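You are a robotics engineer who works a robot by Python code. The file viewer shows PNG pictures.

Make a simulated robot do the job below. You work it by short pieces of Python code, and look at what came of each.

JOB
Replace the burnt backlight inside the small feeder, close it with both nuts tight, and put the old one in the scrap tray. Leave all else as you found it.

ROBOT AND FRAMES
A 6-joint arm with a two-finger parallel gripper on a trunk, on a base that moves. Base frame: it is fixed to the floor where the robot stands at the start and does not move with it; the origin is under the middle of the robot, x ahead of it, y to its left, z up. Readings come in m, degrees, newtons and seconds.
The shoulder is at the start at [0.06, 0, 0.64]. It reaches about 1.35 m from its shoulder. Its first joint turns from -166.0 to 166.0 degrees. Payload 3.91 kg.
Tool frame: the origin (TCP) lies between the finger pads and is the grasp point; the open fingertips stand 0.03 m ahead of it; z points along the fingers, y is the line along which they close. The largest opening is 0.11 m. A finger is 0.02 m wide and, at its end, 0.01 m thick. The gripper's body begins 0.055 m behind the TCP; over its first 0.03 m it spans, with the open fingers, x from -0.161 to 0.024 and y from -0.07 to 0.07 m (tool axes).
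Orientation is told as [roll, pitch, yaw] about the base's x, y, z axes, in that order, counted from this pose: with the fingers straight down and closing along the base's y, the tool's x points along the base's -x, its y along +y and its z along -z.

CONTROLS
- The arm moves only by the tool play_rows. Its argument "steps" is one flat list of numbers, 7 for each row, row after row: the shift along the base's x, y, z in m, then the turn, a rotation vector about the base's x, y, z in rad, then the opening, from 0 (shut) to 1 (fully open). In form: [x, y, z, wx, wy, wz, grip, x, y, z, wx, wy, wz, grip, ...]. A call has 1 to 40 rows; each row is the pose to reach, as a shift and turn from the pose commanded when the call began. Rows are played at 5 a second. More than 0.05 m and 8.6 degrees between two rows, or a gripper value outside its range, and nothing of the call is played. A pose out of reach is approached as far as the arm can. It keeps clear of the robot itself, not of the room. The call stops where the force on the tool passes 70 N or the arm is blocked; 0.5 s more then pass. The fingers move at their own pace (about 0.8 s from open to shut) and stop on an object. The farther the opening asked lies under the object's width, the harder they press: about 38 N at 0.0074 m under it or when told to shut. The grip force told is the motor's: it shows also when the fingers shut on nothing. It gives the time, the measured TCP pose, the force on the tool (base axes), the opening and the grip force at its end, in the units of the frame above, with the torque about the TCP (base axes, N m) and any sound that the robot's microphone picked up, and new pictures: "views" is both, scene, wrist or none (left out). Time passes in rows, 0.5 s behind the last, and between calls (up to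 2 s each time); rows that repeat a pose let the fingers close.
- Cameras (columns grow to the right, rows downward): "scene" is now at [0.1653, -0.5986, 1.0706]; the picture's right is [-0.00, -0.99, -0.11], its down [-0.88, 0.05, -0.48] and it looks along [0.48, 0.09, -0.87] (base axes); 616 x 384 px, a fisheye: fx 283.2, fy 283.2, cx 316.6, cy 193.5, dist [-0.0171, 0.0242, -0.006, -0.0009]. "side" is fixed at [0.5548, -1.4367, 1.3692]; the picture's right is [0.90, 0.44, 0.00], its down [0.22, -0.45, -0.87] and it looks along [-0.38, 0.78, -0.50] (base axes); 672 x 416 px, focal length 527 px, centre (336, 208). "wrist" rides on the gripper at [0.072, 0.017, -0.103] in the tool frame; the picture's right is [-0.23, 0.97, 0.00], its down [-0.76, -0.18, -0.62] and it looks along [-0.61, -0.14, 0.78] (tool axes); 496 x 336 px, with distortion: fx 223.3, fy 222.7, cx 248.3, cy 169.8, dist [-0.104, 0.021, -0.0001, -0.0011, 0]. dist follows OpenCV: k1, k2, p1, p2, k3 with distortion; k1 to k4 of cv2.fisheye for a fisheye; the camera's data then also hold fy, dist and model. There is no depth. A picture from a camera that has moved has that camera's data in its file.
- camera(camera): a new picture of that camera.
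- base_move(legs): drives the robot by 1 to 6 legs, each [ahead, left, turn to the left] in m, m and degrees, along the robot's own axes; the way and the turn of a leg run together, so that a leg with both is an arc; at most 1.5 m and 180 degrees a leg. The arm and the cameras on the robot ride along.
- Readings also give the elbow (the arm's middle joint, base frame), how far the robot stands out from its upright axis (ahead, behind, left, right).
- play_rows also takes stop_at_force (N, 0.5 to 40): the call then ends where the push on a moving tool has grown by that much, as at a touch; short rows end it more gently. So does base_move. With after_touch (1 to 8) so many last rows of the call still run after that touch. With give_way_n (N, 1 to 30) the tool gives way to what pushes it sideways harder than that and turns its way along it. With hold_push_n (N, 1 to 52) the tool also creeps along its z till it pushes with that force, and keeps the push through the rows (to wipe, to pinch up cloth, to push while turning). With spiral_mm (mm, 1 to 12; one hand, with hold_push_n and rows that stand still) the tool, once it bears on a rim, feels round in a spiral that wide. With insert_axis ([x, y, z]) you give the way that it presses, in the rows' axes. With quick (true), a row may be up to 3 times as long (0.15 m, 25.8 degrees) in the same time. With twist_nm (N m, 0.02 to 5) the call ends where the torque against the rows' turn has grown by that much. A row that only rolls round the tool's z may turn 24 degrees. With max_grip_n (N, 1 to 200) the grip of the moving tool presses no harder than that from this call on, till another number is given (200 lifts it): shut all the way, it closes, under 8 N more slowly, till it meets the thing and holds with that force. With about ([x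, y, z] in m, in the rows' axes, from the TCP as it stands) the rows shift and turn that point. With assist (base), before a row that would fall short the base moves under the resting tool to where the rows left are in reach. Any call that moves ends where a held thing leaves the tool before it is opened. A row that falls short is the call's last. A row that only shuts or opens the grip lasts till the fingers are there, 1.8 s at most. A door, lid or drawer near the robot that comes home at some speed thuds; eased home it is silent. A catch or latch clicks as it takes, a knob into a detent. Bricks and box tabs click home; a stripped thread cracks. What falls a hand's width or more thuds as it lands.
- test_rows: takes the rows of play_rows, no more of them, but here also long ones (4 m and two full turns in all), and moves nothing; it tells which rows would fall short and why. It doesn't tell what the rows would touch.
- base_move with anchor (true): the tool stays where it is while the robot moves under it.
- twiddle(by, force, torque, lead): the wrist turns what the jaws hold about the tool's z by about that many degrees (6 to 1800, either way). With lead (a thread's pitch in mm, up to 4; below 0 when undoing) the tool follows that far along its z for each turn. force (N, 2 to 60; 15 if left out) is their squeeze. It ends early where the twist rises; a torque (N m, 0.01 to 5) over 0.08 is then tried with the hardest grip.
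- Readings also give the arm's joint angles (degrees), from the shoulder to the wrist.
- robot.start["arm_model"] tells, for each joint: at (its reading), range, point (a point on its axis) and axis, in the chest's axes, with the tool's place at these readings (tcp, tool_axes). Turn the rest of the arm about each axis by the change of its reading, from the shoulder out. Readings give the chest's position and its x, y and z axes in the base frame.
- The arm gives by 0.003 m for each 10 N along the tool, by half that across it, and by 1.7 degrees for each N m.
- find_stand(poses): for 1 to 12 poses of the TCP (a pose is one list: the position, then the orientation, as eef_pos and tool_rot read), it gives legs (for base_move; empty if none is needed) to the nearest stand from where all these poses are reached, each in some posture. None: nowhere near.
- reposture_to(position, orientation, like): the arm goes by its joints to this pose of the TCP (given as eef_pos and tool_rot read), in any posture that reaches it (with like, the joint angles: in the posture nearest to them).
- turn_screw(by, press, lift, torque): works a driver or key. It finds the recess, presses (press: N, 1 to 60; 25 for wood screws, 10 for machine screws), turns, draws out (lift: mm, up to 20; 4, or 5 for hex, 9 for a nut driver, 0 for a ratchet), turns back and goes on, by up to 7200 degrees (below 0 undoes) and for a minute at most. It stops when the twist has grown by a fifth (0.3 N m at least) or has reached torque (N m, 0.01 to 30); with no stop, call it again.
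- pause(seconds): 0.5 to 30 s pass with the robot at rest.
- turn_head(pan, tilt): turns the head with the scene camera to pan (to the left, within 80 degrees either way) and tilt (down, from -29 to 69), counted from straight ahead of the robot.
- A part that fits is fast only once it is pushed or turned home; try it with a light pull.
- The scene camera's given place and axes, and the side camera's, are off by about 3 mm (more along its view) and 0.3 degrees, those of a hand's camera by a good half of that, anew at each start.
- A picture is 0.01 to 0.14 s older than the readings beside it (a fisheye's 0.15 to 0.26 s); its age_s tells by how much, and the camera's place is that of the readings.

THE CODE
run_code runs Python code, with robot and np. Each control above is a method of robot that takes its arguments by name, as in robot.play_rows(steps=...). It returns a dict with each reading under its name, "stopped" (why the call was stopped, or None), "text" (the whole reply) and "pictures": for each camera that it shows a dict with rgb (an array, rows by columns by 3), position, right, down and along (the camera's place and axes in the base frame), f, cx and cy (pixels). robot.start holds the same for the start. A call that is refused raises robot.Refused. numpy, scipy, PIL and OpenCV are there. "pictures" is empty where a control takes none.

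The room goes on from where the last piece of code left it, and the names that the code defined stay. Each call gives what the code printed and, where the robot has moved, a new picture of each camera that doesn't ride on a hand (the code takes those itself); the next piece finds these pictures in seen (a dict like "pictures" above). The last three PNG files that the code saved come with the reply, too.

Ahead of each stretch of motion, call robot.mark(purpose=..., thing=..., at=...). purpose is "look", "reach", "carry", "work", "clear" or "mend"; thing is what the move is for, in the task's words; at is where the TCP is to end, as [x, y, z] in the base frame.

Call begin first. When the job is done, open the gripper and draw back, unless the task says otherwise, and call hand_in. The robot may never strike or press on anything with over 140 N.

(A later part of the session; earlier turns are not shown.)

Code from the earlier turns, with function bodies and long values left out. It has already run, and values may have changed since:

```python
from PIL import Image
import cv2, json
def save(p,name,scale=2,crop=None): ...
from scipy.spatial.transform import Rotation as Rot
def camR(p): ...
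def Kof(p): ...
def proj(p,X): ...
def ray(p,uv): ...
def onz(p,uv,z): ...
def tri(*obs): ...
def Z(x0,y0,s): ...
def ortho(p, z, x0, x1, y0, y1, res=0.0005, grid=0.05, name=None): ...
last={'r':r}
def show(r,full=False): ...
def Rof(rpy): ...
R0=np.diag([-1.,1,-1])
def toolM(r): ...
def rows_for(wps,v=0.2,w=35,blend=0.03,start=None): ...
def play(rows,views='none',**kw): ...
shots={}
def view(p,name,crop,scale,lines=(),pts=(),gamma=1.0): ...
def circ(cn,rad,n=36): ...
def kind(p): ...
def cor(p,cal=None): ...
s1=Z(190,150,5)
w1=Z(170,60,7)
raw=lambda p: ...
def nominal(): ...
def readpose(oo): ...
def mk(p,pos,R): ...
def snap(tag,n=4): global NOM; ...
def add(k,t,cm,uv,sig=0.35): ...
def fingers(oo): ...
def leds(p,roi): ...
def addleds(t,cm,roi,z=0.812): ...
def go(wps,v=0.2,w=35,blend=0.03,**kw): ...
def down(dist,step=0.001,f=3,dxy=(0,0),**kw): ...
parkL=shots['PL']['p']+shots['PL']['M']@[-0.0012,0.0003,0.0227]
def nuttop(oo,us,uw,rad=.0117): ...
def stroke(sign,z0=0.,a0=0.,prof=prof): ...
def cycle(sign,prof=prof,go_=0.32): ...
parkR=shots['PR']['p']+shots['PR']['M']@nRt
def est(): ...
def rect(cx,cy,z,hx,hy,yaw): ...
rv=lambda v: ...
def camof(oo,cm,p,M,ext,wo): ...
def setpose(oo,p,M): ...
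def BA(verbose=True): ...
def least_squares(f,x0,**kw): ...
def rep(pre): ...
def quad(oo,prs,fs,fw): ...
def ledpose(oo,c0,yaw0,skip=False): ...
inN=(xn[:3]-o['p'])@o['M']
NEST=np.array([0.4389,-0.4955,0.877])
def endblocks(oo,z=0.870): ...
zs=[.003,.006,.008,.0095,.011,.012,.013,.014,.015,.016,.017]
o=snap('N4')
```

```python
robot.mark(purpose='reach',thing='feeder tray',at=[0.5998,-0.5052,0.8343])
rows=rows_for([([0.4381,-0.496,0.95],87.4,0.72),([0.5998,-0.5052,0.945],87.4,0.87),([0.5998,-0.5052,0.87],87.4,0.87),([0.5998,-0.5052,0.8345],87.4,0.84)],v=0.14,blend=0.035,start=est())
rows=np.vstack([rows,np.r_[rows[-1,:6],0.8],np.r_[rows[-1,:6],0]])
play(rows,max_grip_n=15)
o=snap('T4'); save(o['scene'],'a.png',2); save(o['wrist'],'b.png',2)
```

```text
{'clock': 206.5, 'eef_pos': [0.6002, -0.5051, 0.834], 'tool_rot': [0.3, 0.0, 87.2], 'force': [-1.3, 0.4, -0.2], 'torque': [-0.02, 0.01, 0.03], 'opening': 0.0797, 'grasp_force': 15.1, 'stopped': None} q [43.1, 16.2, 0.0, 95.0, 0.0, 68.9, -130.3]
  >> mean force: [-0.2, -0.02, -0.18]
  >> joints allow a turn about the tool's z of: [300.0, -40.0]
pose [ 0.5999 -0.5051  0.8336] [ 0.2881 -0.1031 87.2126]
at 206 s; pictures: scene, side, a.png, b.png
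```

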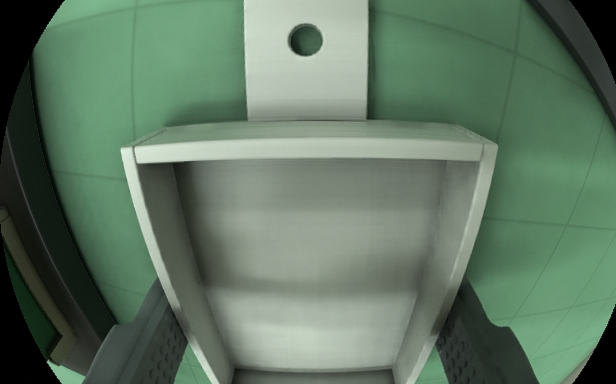

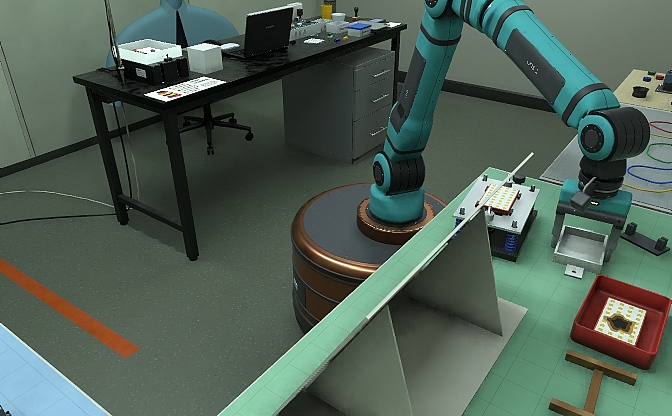

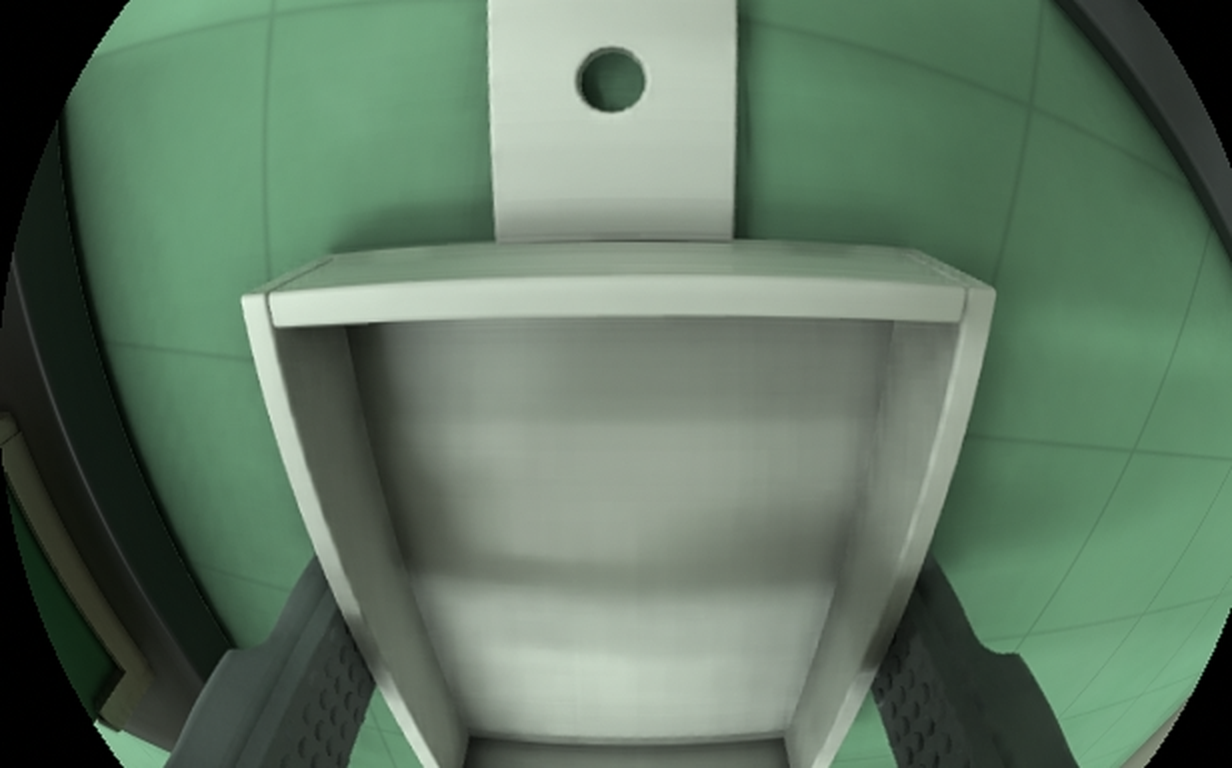

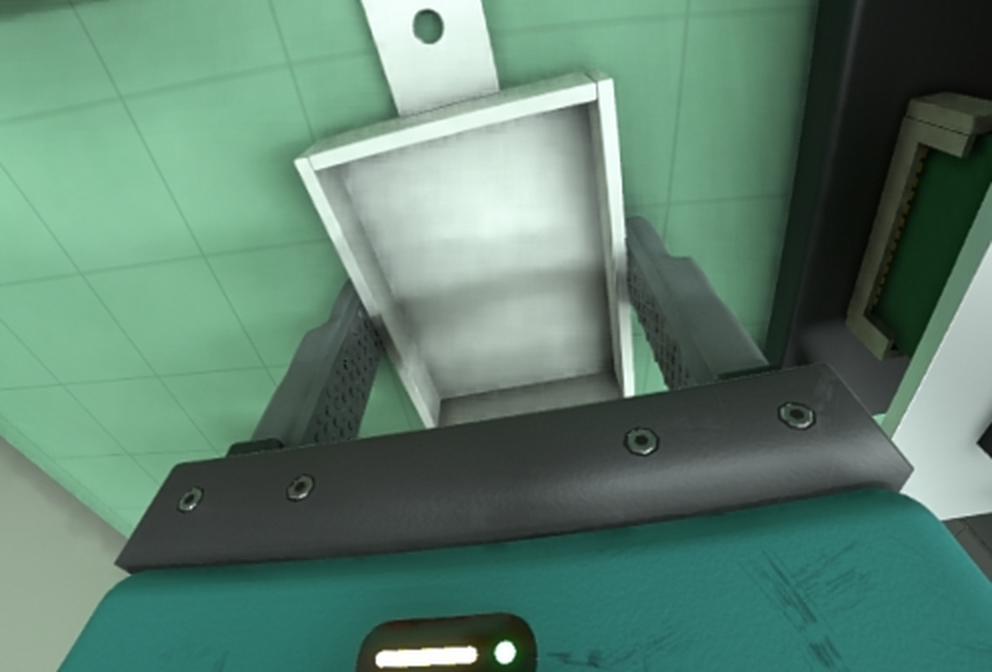

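```python
robot.mark(purpose='carry',thing='feeder tray',at=[0.4388,-0.4962,0.9115])
go([([0.5999,-0.5051,0.955],87.3,0),([0.4388,-0.4962,0.965],[0.15,0,87.4],0),([0.4388,-0.4962,0.9325],[0.15,0,87.4],0)],v=0.14,blend=0.03)
o=snap('T5')
def holes(ts,name):
    Image.fromarray(np.vstack([np.hstack([view(shots[t]['scene'],None,(276,15,336,75),10,gamma=.6),view(shots[t]['wrist'],None,(199,0,229,30),20,gamma=.8)]) for t in ts])).save(name)
holes(['T2','T5'],'a.png')
```

```text
{'clock': 209.7, 'eef_pos': [0.44, -0.4975, 0.9334], 'tool_rot': [-0.2, 0.3, 87.2], 'force': [0.4, -0.3, -0.3], 'torque': [0.0, 0.0, -0.02], 'opening': 0.0797, 'grasp_force': 14.8, 'stopped': None} q [52.7, 3.1, 0.0, 101.1, 0.0, 75.3, -139.9]
  >> joints allow a turn about the tool's z of: [310.0, -30.0]
pose [ 0.4397 -0.4971  0.9327] [-0.1774  0.2551 87.2119]
at 210 s; pictures: scene, side, a.png
```

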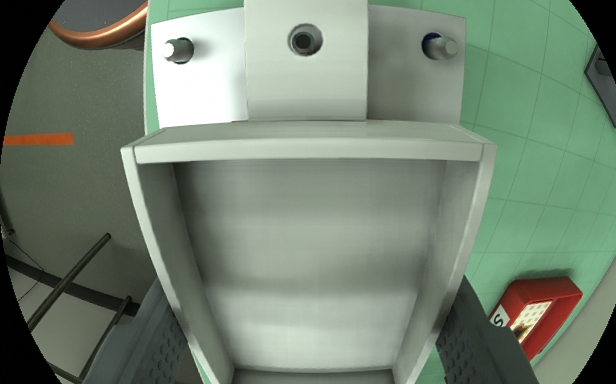

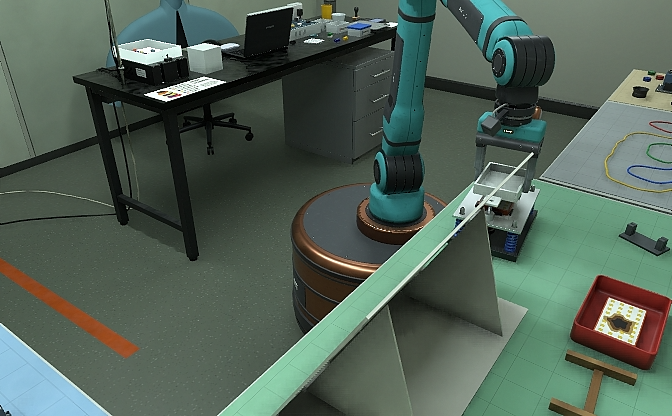

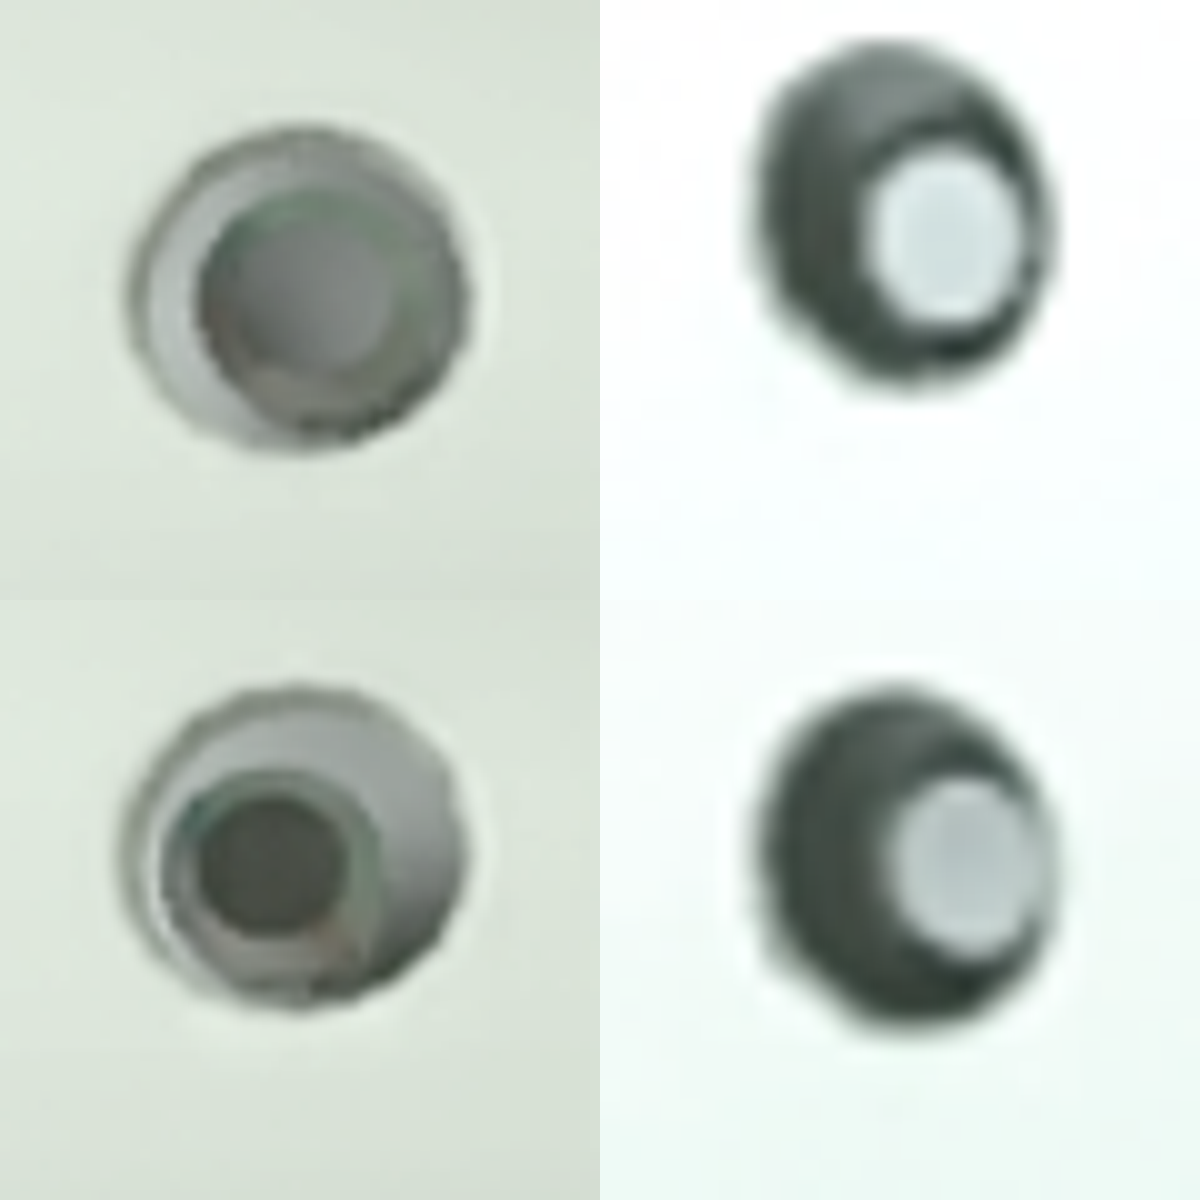

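```python
hs=Z(276,15,10);hw=Z(199,0,20)
for t,(h1,t1,h2,t2) in {'T2':((300,290),(320,295),(903-600,215),(945-600,235)),'T5':((293,851-600),(272,868-600),(905-600,858-600),(968-600,868-600))}.items():
    oo=shots[t]; ze=oo['p'][2]-0.0292
    dL=onz(oo['scene'],hs(*t1),0.8952)-onz(oo['scene'],hs(*h1),ze); dR=onz(oo['wrist'],hw(*t2),0.8952)-onz(oo['wrist'],hw(*h2),ze)
    print(t,dL,dR,'yaw',np.degrees(-(dL[0]-dR[0])/0.148))
```

```text
T2 [ 0.0003  0.0006 -0.0075] [ 0.0001  0.0006 -0.0075] yaw -0.06950494968306521
T5 [-0.0008  0.0005 -0.0083] [-0.0004  0.0006 -0.0083] yaw 0.15660714467465123
at 210 s; pictures: none, as the robot has not moved
```

```python
zs=[.002,.004,.006,.008,.011,.014,.017,.019,.0205,.0215,.0225,.0235,.0245,.0255]
play([[-0.0006,0.0006,-z,np.radians(0.15),0,np.radians(0.15),0] for z in zs],stop_at_force=4)
o=snap('T6'); save(o['scene'],'b.png',2); holes(['T1','T6'],'a.png'); view(o['side'],'c.png',(440,120,600,280),6);
```

```text
{'clock': 212.9, 'eef_pos': [0.439, -0.495, 0.9102], 'tool_rot': [0.0, 0.1, 87.6], 'force': [0.2, -0.2, -0.1], 'torque': [0.01, -0.02, 0.01], 'opening': 0.0797, 'grasp_force': 14.9, 'stopped': "stopped in row 14: the force on the tool changed by as much as was asked; the commanded pose now lies on the row's line, as far along as the tool got"} q [52.7, 3.4, 0.0, 103.0, 0.1, 73.3, -140.4]
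  >> joints allow a turn about the tool's z of: [310.0, -30.0]
  >> stopped in row 14: the force on the tool changed by as much as was asked; the commanded pose now lies on the row's line, as far along as the tool got
pose [ 0.4383 -0.495   0.9108] [-0.0704  0.0543 87.6152]
at 213 s; pictures: scene, side, b.png, a.png, c.png
```

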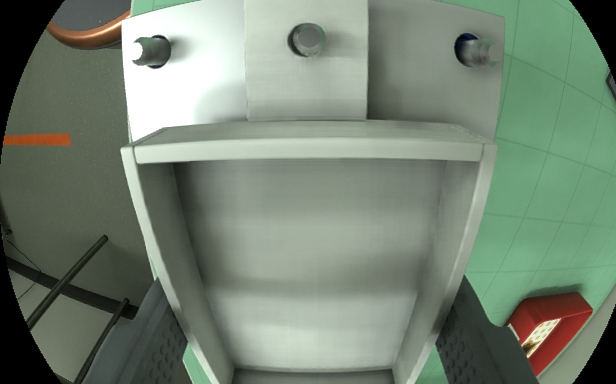

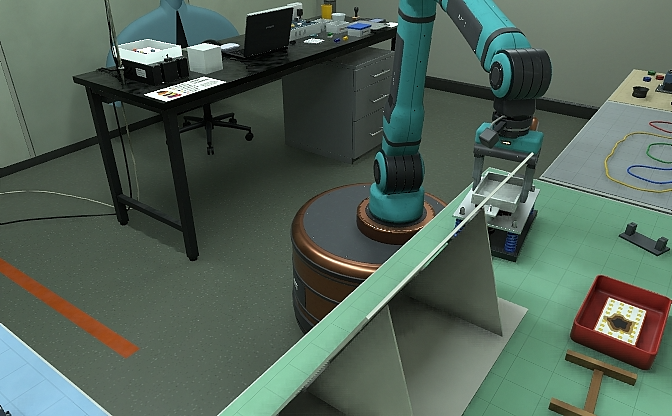

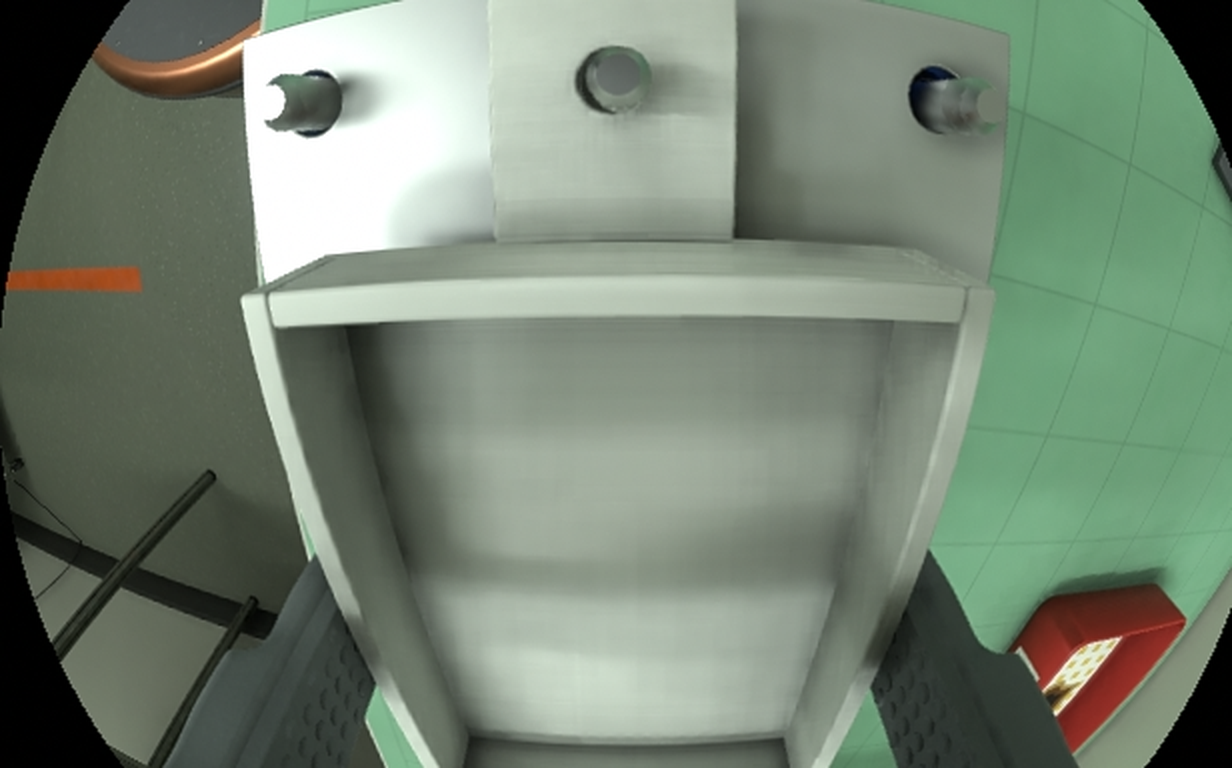

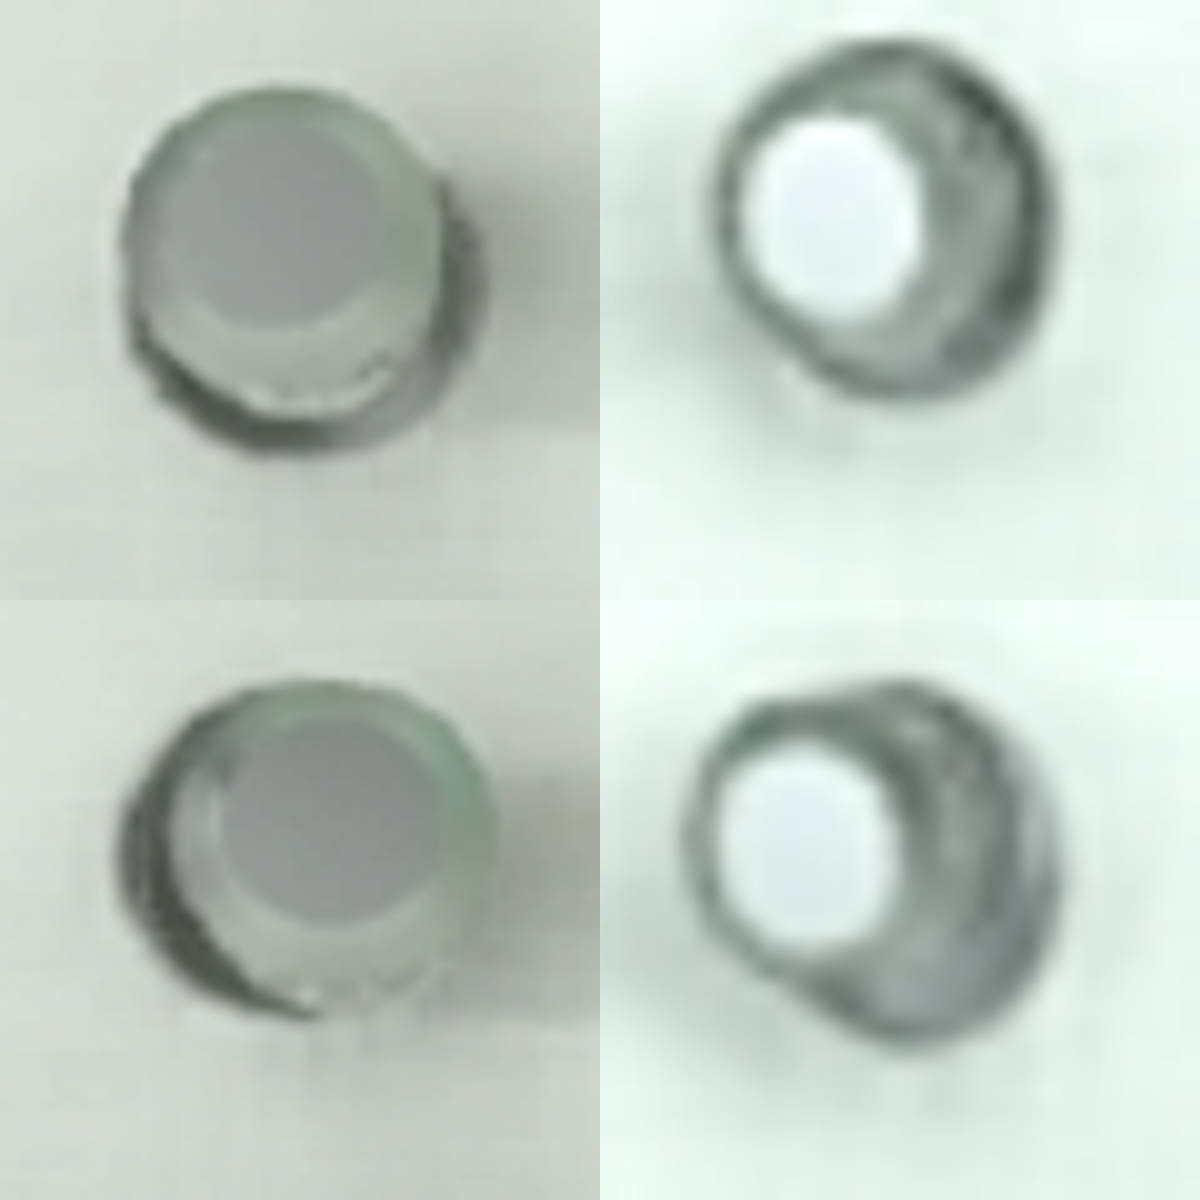

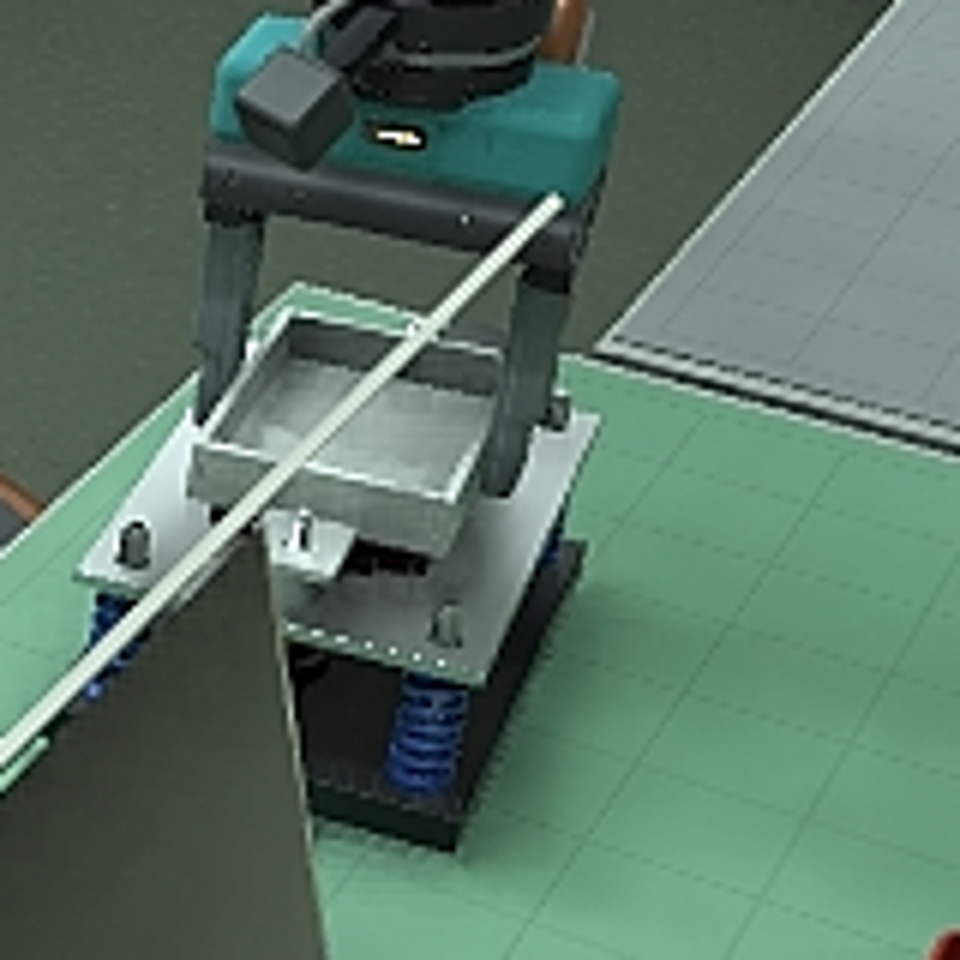

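```python
robot.mark(purpose='clear',thing='feeder tray',at=[0.4383,-0.495,0.95])
play([[0,0,0,0,0,0,0.79],[0,0,0,0,0,0,0.85]]); shots['T6']['r2']=last['r']
print(parkR,parkL)
robot.mark(purpose='reach',thing='right nut',at=(parkR+[0,0,0.0215]).tolist())
go([([0.4383,-0.495,0.94],87.6,0.85),([0.439,-0.49,0.965],88,0.8),([parkR[0],parkR[1],0.96],95,0.42),([parkR[0],parkR[1],0.87],95,0.38)],v=0.15,blend=0.03)
o=snap('PR1'); Lc=[circ(parkR,.0117)]
view(o['scene'],'a.png',(190,150,450,384),5,Lc,gamma=.6)
view(o['wrist'],'b.png',(170,60,330,220),7,Lc,gamma=.7);
```

```text
{'clock': 213.9, 'eef_pos': [0.4378, -0.4948, 0.9117], 'tool_rot': [0.1, 0.0, 87.6], 'force': [-0.4, 0.4, 0.3], 'torque': [0.01, -0.01, -0.01], 'opening': 0.0935, 'grasp_force': 0.0, 'stopped': None} q [52.8, 3.5, 0.0, 102.9, 0.1, 73.4, -140.4]
  >> mean force: [-0.06, -0.11, -0.27]
  >> joints allow a turn about the tool's z of: [310.0, -30.0]
[ 0.4497 -0.3363  0.8285] [ 0.4489 -0.2843  0.8283]
{'clock': 217.0, 'eef_pos': [0.4499, -0.3387, 0.8703], 'tool_rot': [-0.1, -0.1, 94.9], 'force': [-0.6, -0.9, -0.2], 'torque': [-0.01, 0.01, -0.01], 'opening': 0.0426, 'grasp_force': 0.0, 'stopped': None} q [41.0, -5.7, 0.0, 117.2, 0.2, 68.4, -135.9]
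  >> joints allow a turn about the tool's z of: [300.0, -30.0]
pose [ 0.4499 -0.3378  0.87  ] [-0.0725 -0.1371 94.8824]
at 217 s; pictures: scene, side, a.png, b.png
```

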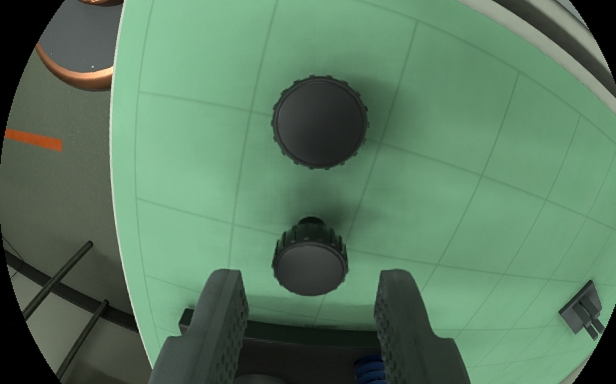

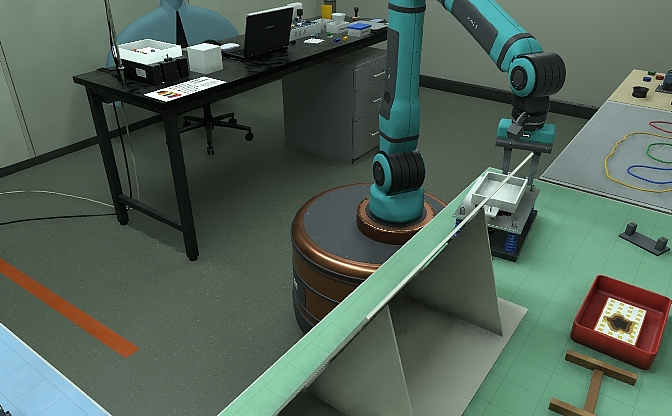

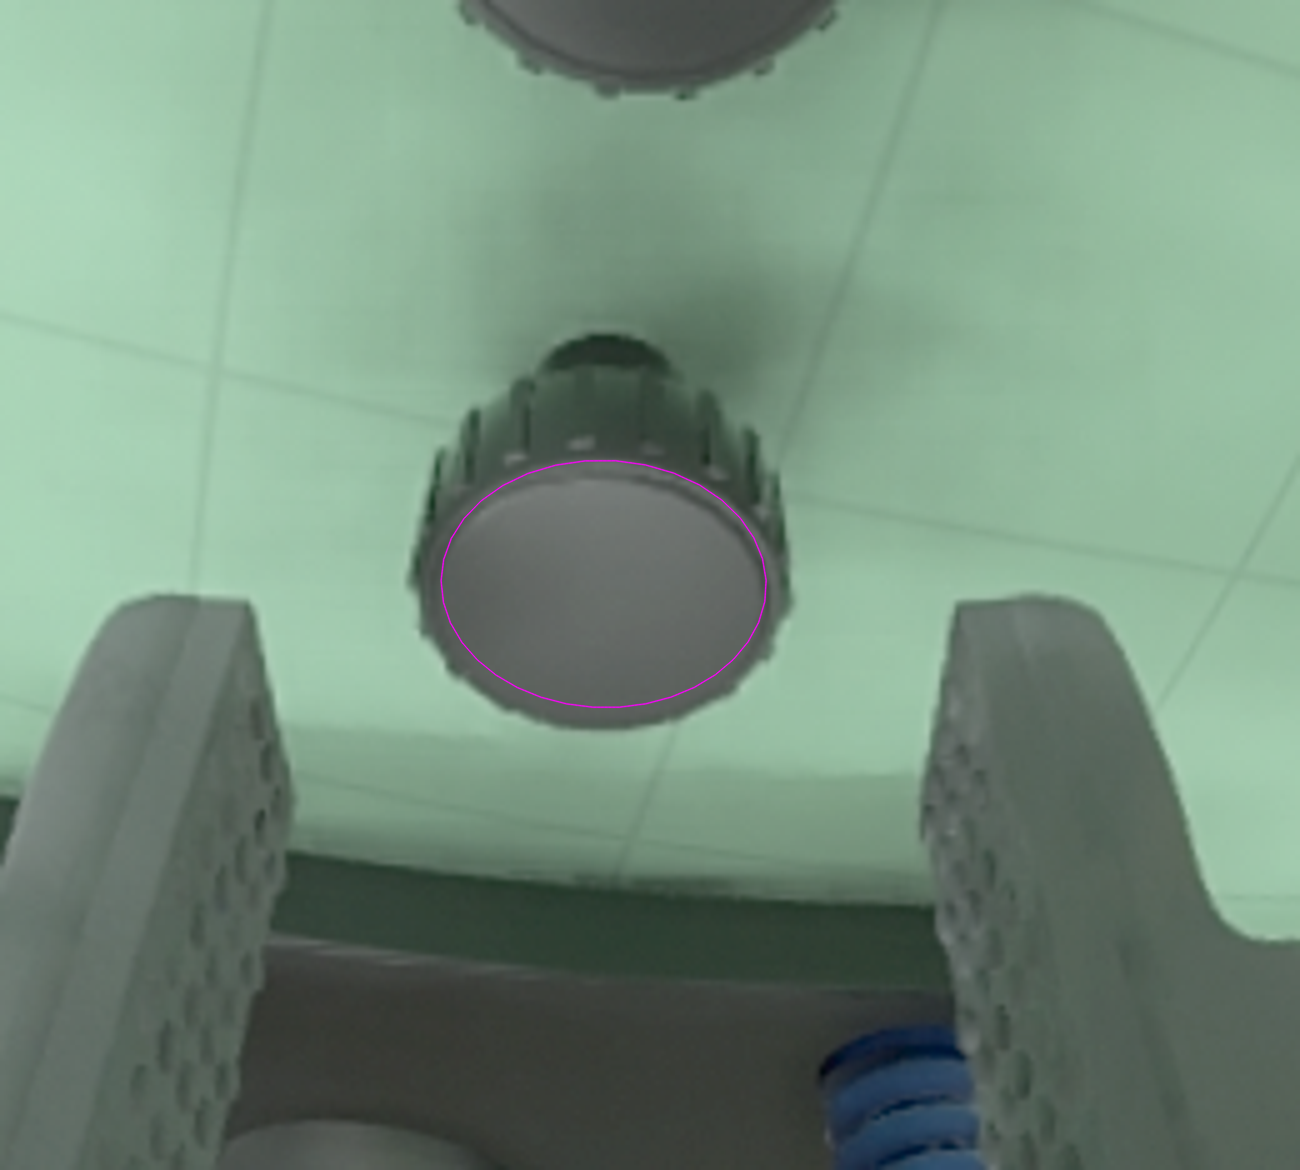

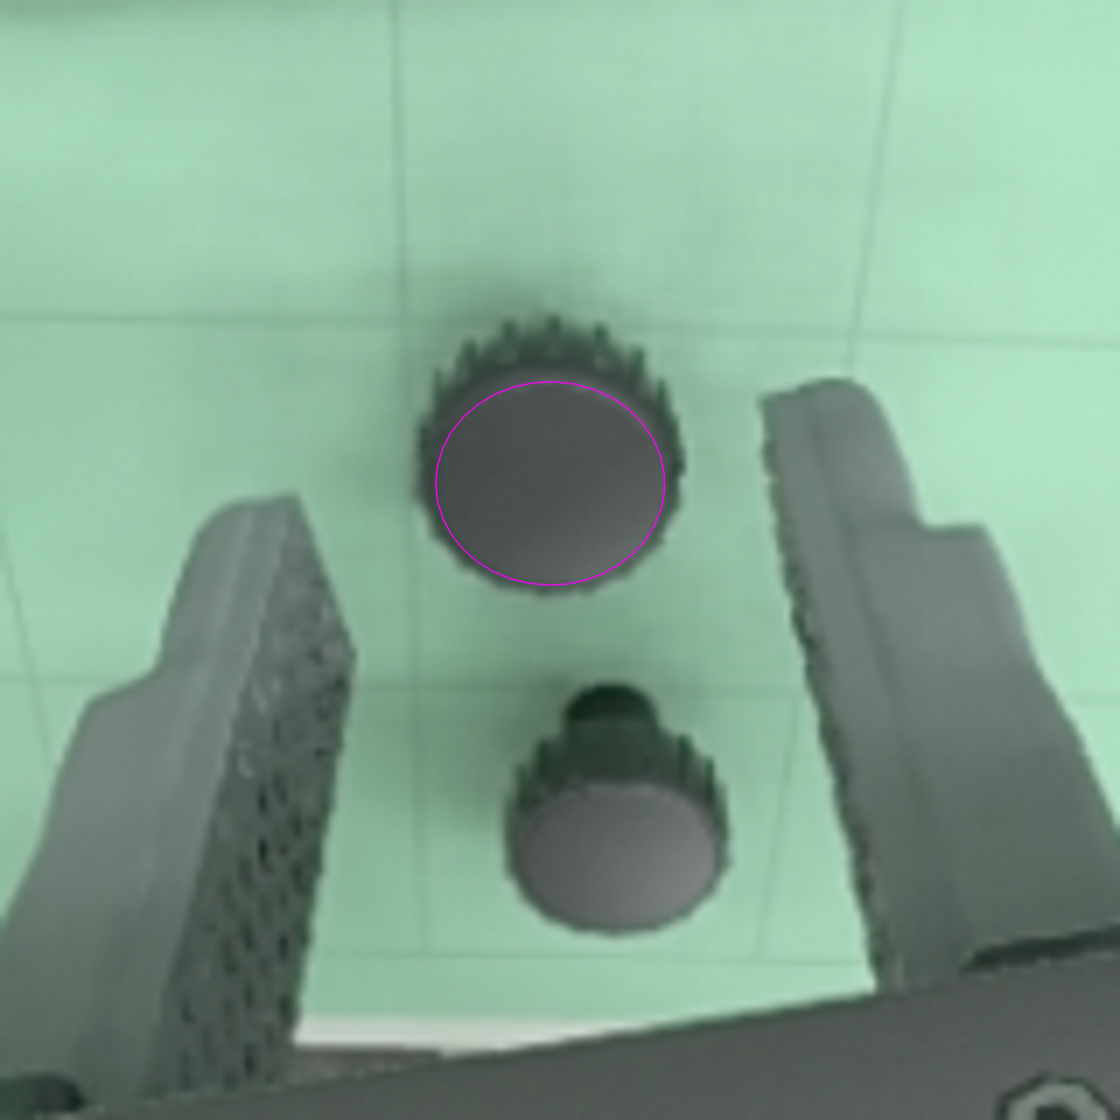

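```python
n=nuttop(o,s1(603,598),w1(550,481))
parkL=nuttop(o,np.array([320.5,122]),w1(617,856))
rows=rows_for([(n+[0,0,0.0213],95,0.33)],v=0.05,start=est())
rows=np.vstack([rows,np.r_[rows[-1,:6],0.3],np.r_[rows[-1,:6],0]])
play(rows,max_grip_n=18)
o=snap('PR2')
view(o['scene'],'a.png',(190,150,450,384),5,gamma=.6)
view(o['wrist'],'b.png',(170,60,330,220),7,gamma=.7);
```

```text
nut [ 0.4497 -0.337   0.8293] rel [-0.0002  0.0008 -0.0407] tool [-0.0007  0.0002  0.0407] res [-0.0503 -0.0062 -0.0989  0.0132]
nut [ 0.4489 -0.2849  0.8287] rel [-0.001   0.0529 -0.0413] tool [-0.0527 -0.0034  0.0414] res [-0.0213 -0.0027 -0.0637  0.0067]
{'clock': 219.6, 'eef_pos': [0.4494, -0.3359, 0.8516], 'tool_rot': [0.2, 0.1, 95.0], 'force': [-0.2, 0.4, 0.0], 'torque': [-0.04, -0.02, -0.01], 'opening': 0.0255, 'grasp_force': 18.7, 'stopped': None} q [40.8, -5.2, 0.0, 118.8, -0.2, 66.3, -135.6]
  >> mean force: [0.14, 0.07, 0.13]
  >> joints allow a turn about the tool's z of: [300.0, -30.0]
pose [ 0.4497 -0.3362  0.8513] [ 0.1985  0.0834 94.962 ]
at 220 s; pictures: scene, side, a.png, b.png
```

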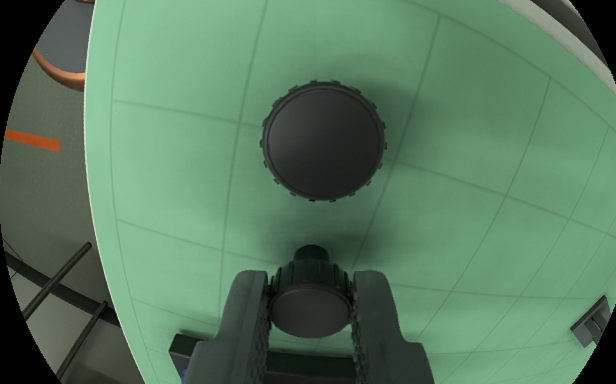

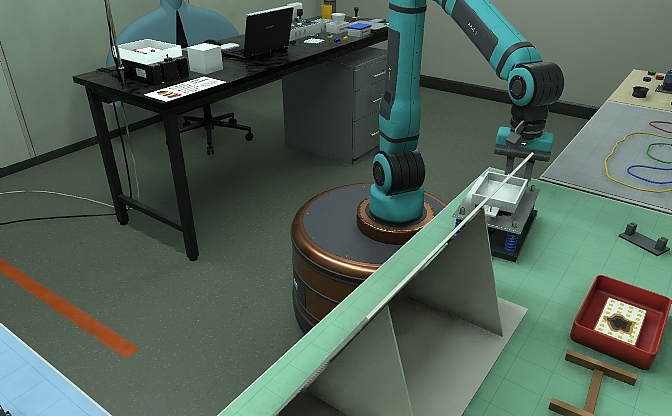

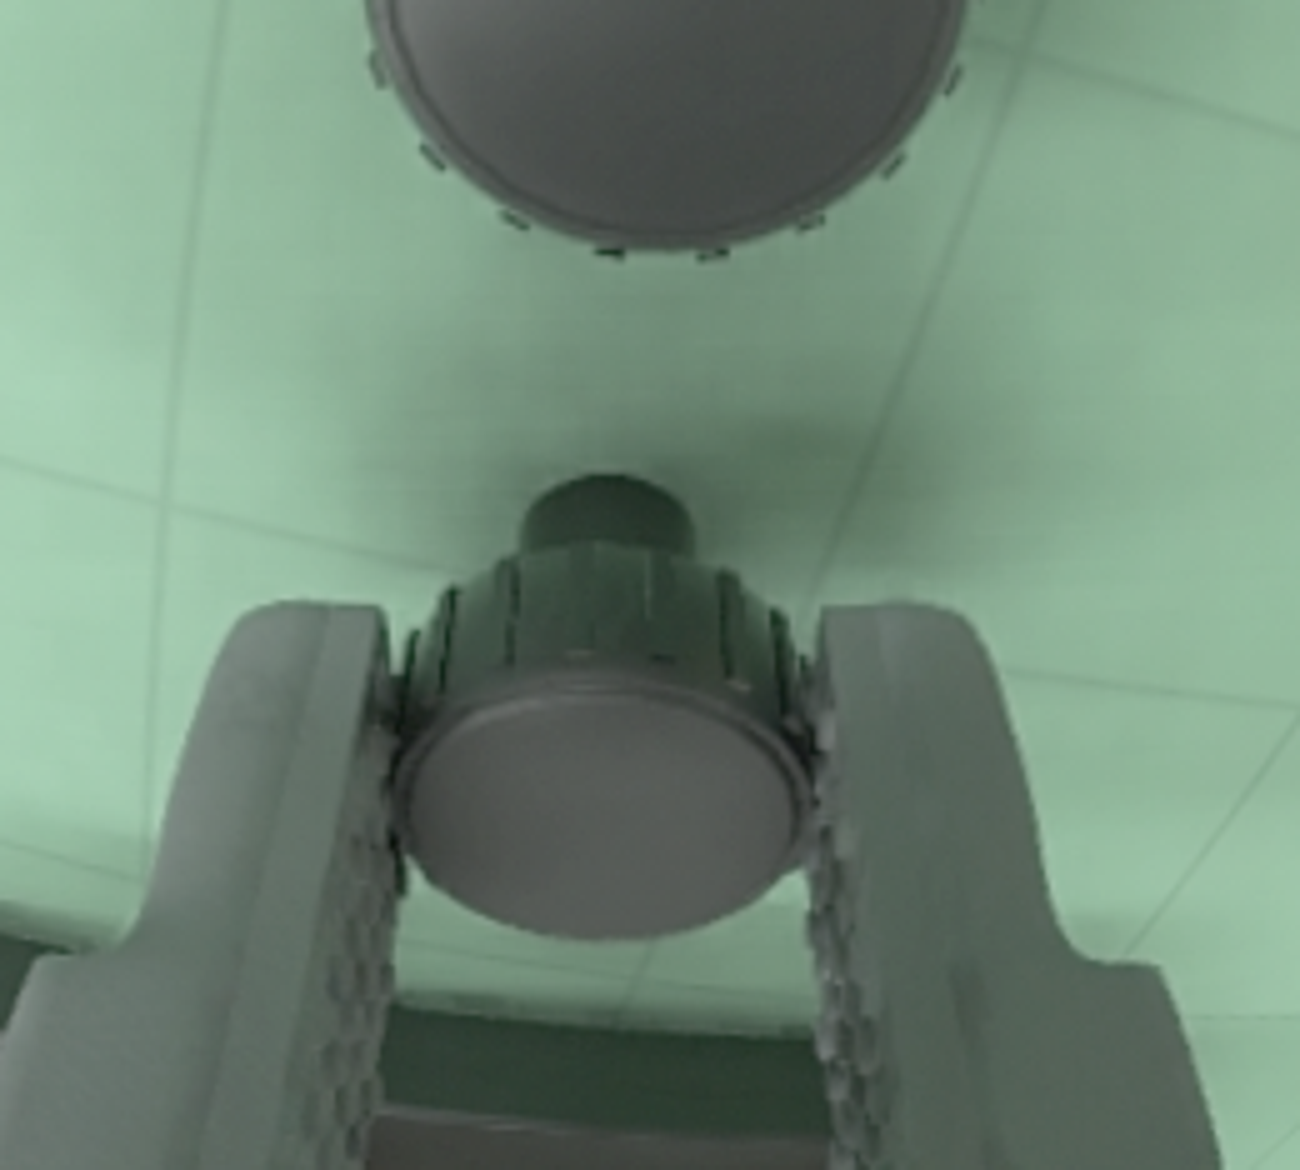

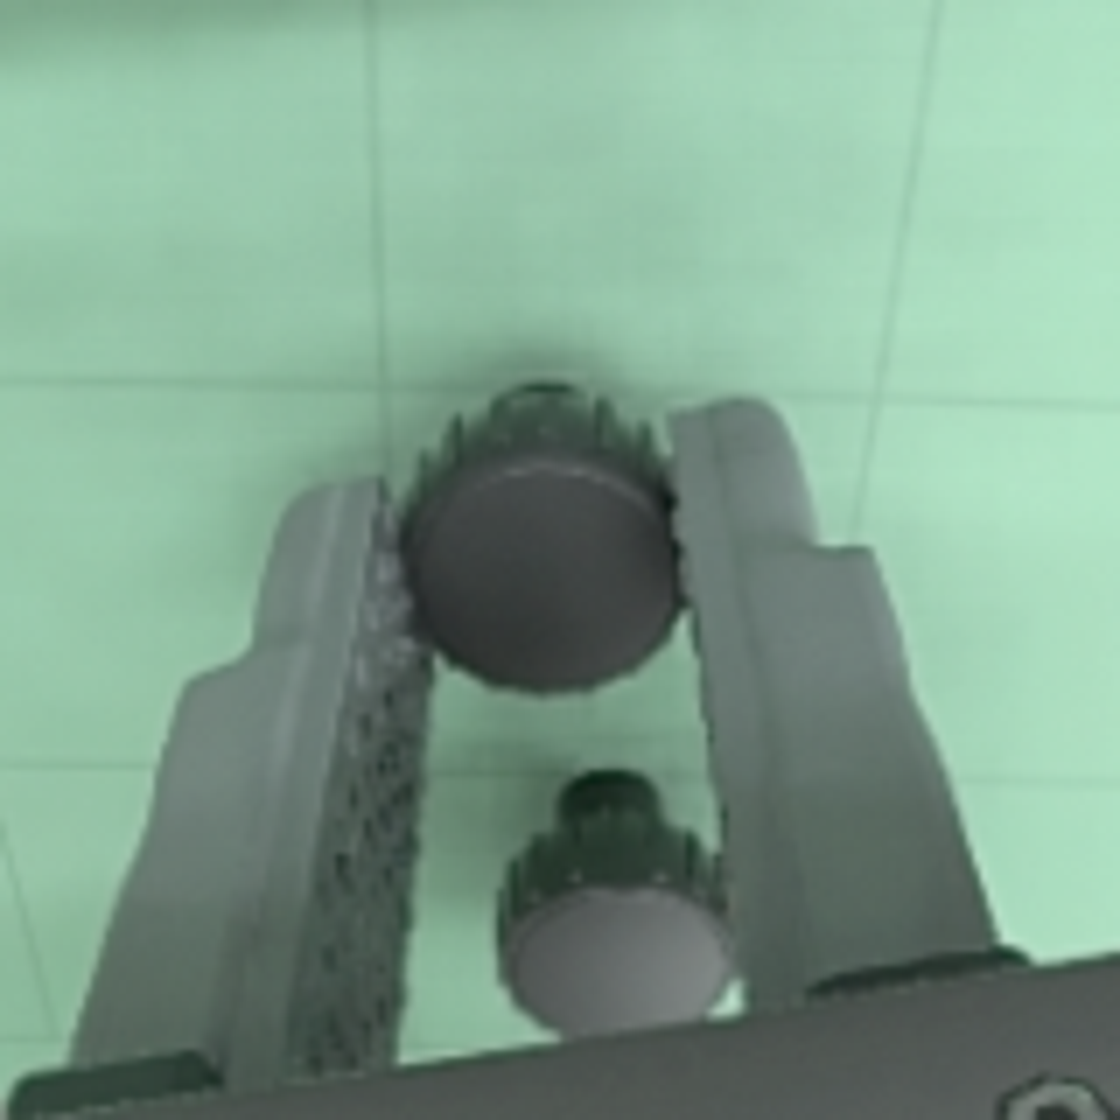

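```python
nt=(nuttop(o,s1(604,817),w1(547,575))-o['p'])@o['M']
studR=np.array([0.4355,-0.5692]); studL=np.array([0.442,-0.4214])
off=(Rof([0,0,108]).as_matrix()@R0)@nt; tg=studR-off[:2]; print(tg)
robot.mark(purpose='carry',thing='right nut',at=[tg[0],tg[1],0.936])
go([([0.4497,-0.3365,0.985],97,0),([tg[0],tg[1],0.985],108,0),([tg[0],tg[1],0.951],108,0)],v=0.15,blend=0.028)
o=snap('R4')
def nutview(oo,nt,st):
    b=oo['p']+oo['M']@(nt+[0,0,0.028]); print('nut bottom',b)
    Lc=[circ([b[0],b[1],0.8825],.0036),circ(b,.0065)]
    view(oo['scene'],'a.png',(260,195,360,295),10,Lc,gamma=.7); view(oo['wrist'],'b.png',(215,80,285,150),14,Lc,gamma=.8)
nutview(o,nt,studR)
```

```text
nut [ 0.4498 -0.3366  0.8308] rel [ 0.0001 -0.0004 -0.0205] tool [ 0.0004 -0.0001  0.0205] res [-0.2484 -0.0323 -0.5102  0.0769]
[ 0.4353 -0.5689]
{'clock': 223.3, 'eef_pos': [0.4349, -0.5667, 0.951], 'tool_rot': [-0.3, 0.2, 107.9], 'force': [-0.6, 0.3, -0.7], 'torque': [-0.01, 0.02, 0.0], 'opening': 0.0255, 'grasp_force': 18.7, 'stopped': None} q [56.8, 8.2, 0.0, 93.1, 0.4, 78.3, -164.8]
  >> joints allow a turn about the tool's z of: [330.0, 0.0]
pose [ 0.4347 -0.5681  0.9503] [ -0.3216   0.1465 107.9167]
nut bottom [ 0.4353 -0.5685  0.9018]
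at 223 s; pictures: scene, side, a.png, b.png
```

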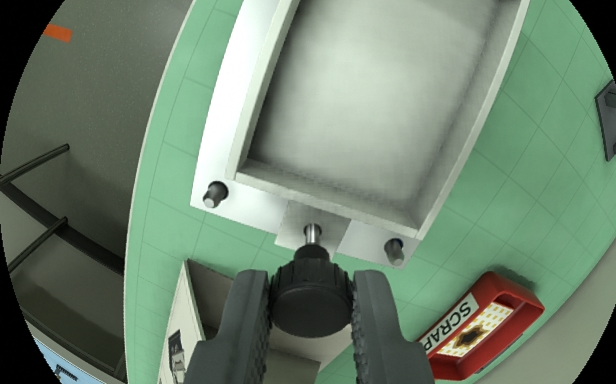

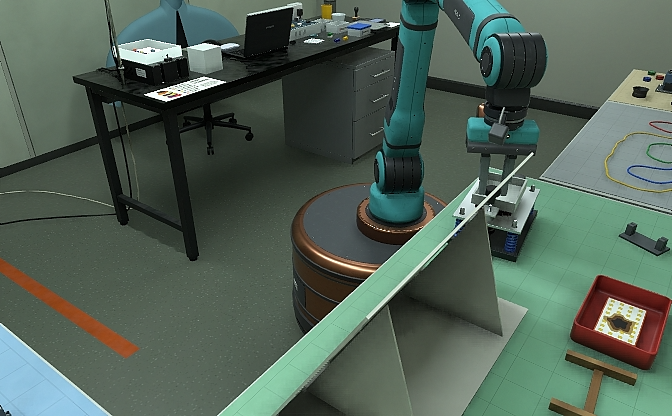

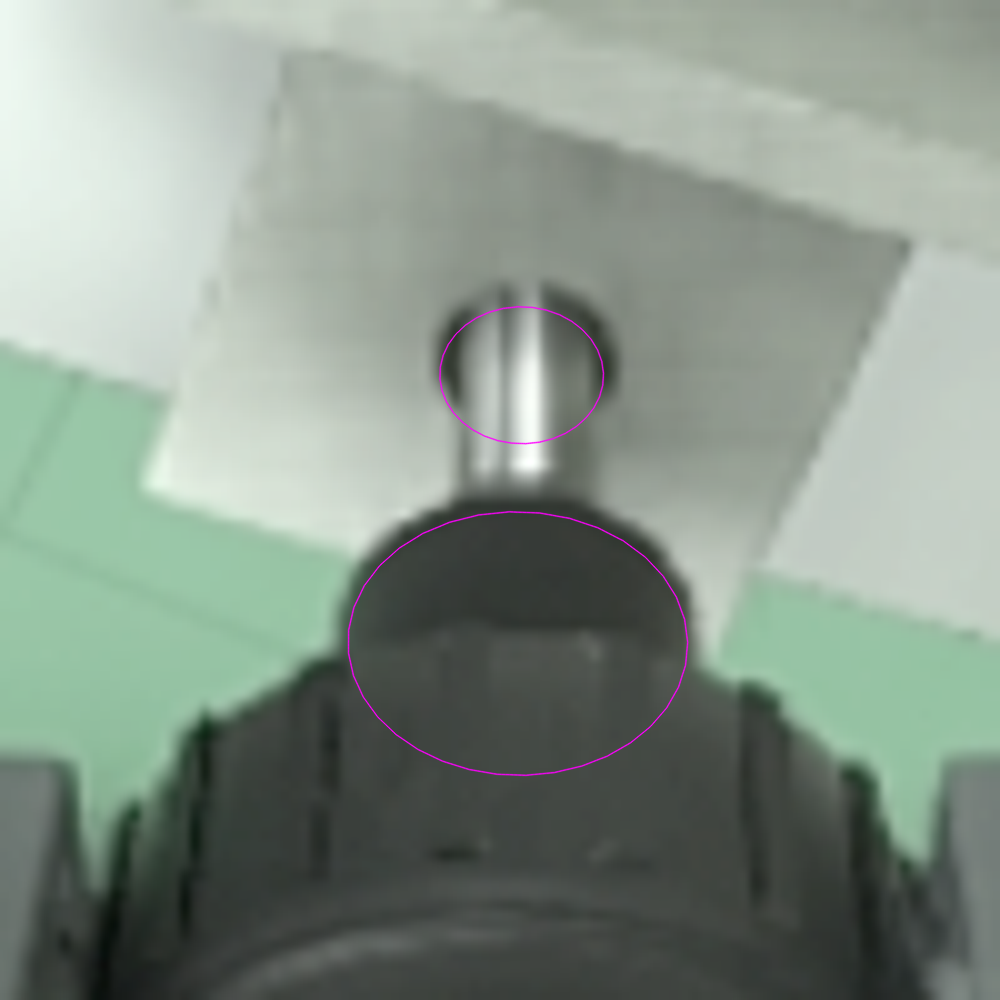

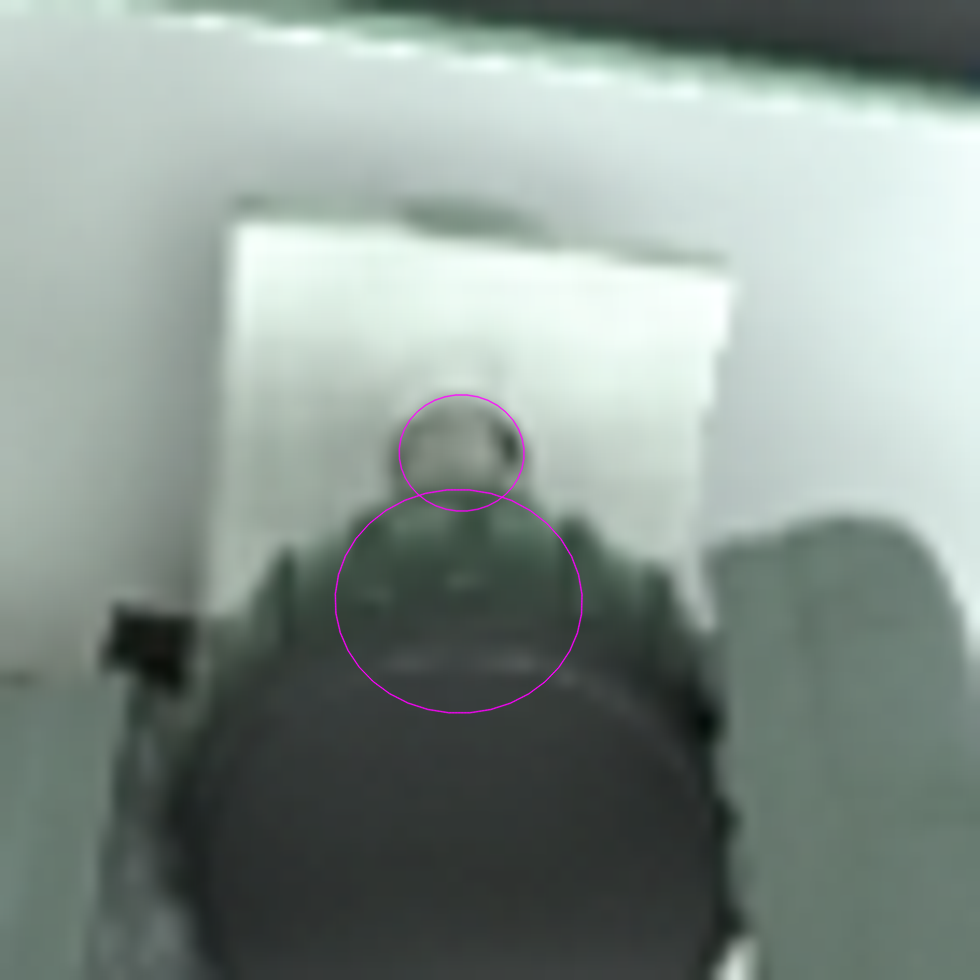

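```python
zs=[.0025,.005,.007,.009,.011,.013,.0145,.0155,.0165,.0175,.0185,.0195,.0205]
play([[0.0002,0.0001,-z,0,0,0,0] for z in zs],stop_at_force=3.5)
o=snap('R5'); nutview(o,nt,studR)
```

```text
{'clock': 225.5, 'eef_pos': [0.4369, -0.5687, 0.9363], 'tool_rot': [-0.2, 0.2, 107.9], 'force': [-0.8, -0.5, -1.2], 'torque': [-0.07, 0.06, 0.02], 'opening': 0.0255, 'grasp_force': 18.9, 'stopped': "stopped in row 9: the force on the tool changed by as much as was asked; the commanded pose now lies on the row's line, as far along as the tool got"} q [56.7, 8.5, 0.0, 94.3, 0.2, 76.8, -164.7]
  >> joints allow a turn about the tool's z of: [330.0, 0.0]
  >> stopped in row 9: the force on the tool changed by as much as was asked; the commanded pose now lies on the row's line, as far along as the tool got
pose [ 0.4358 -0.5686  0.9362] [ -0.1947   0.1651 107.9445]
nut bottom [ 0.4363 -0.569   0.8877]
at 226 s; pictures: scene, side, a.png, b.png
```

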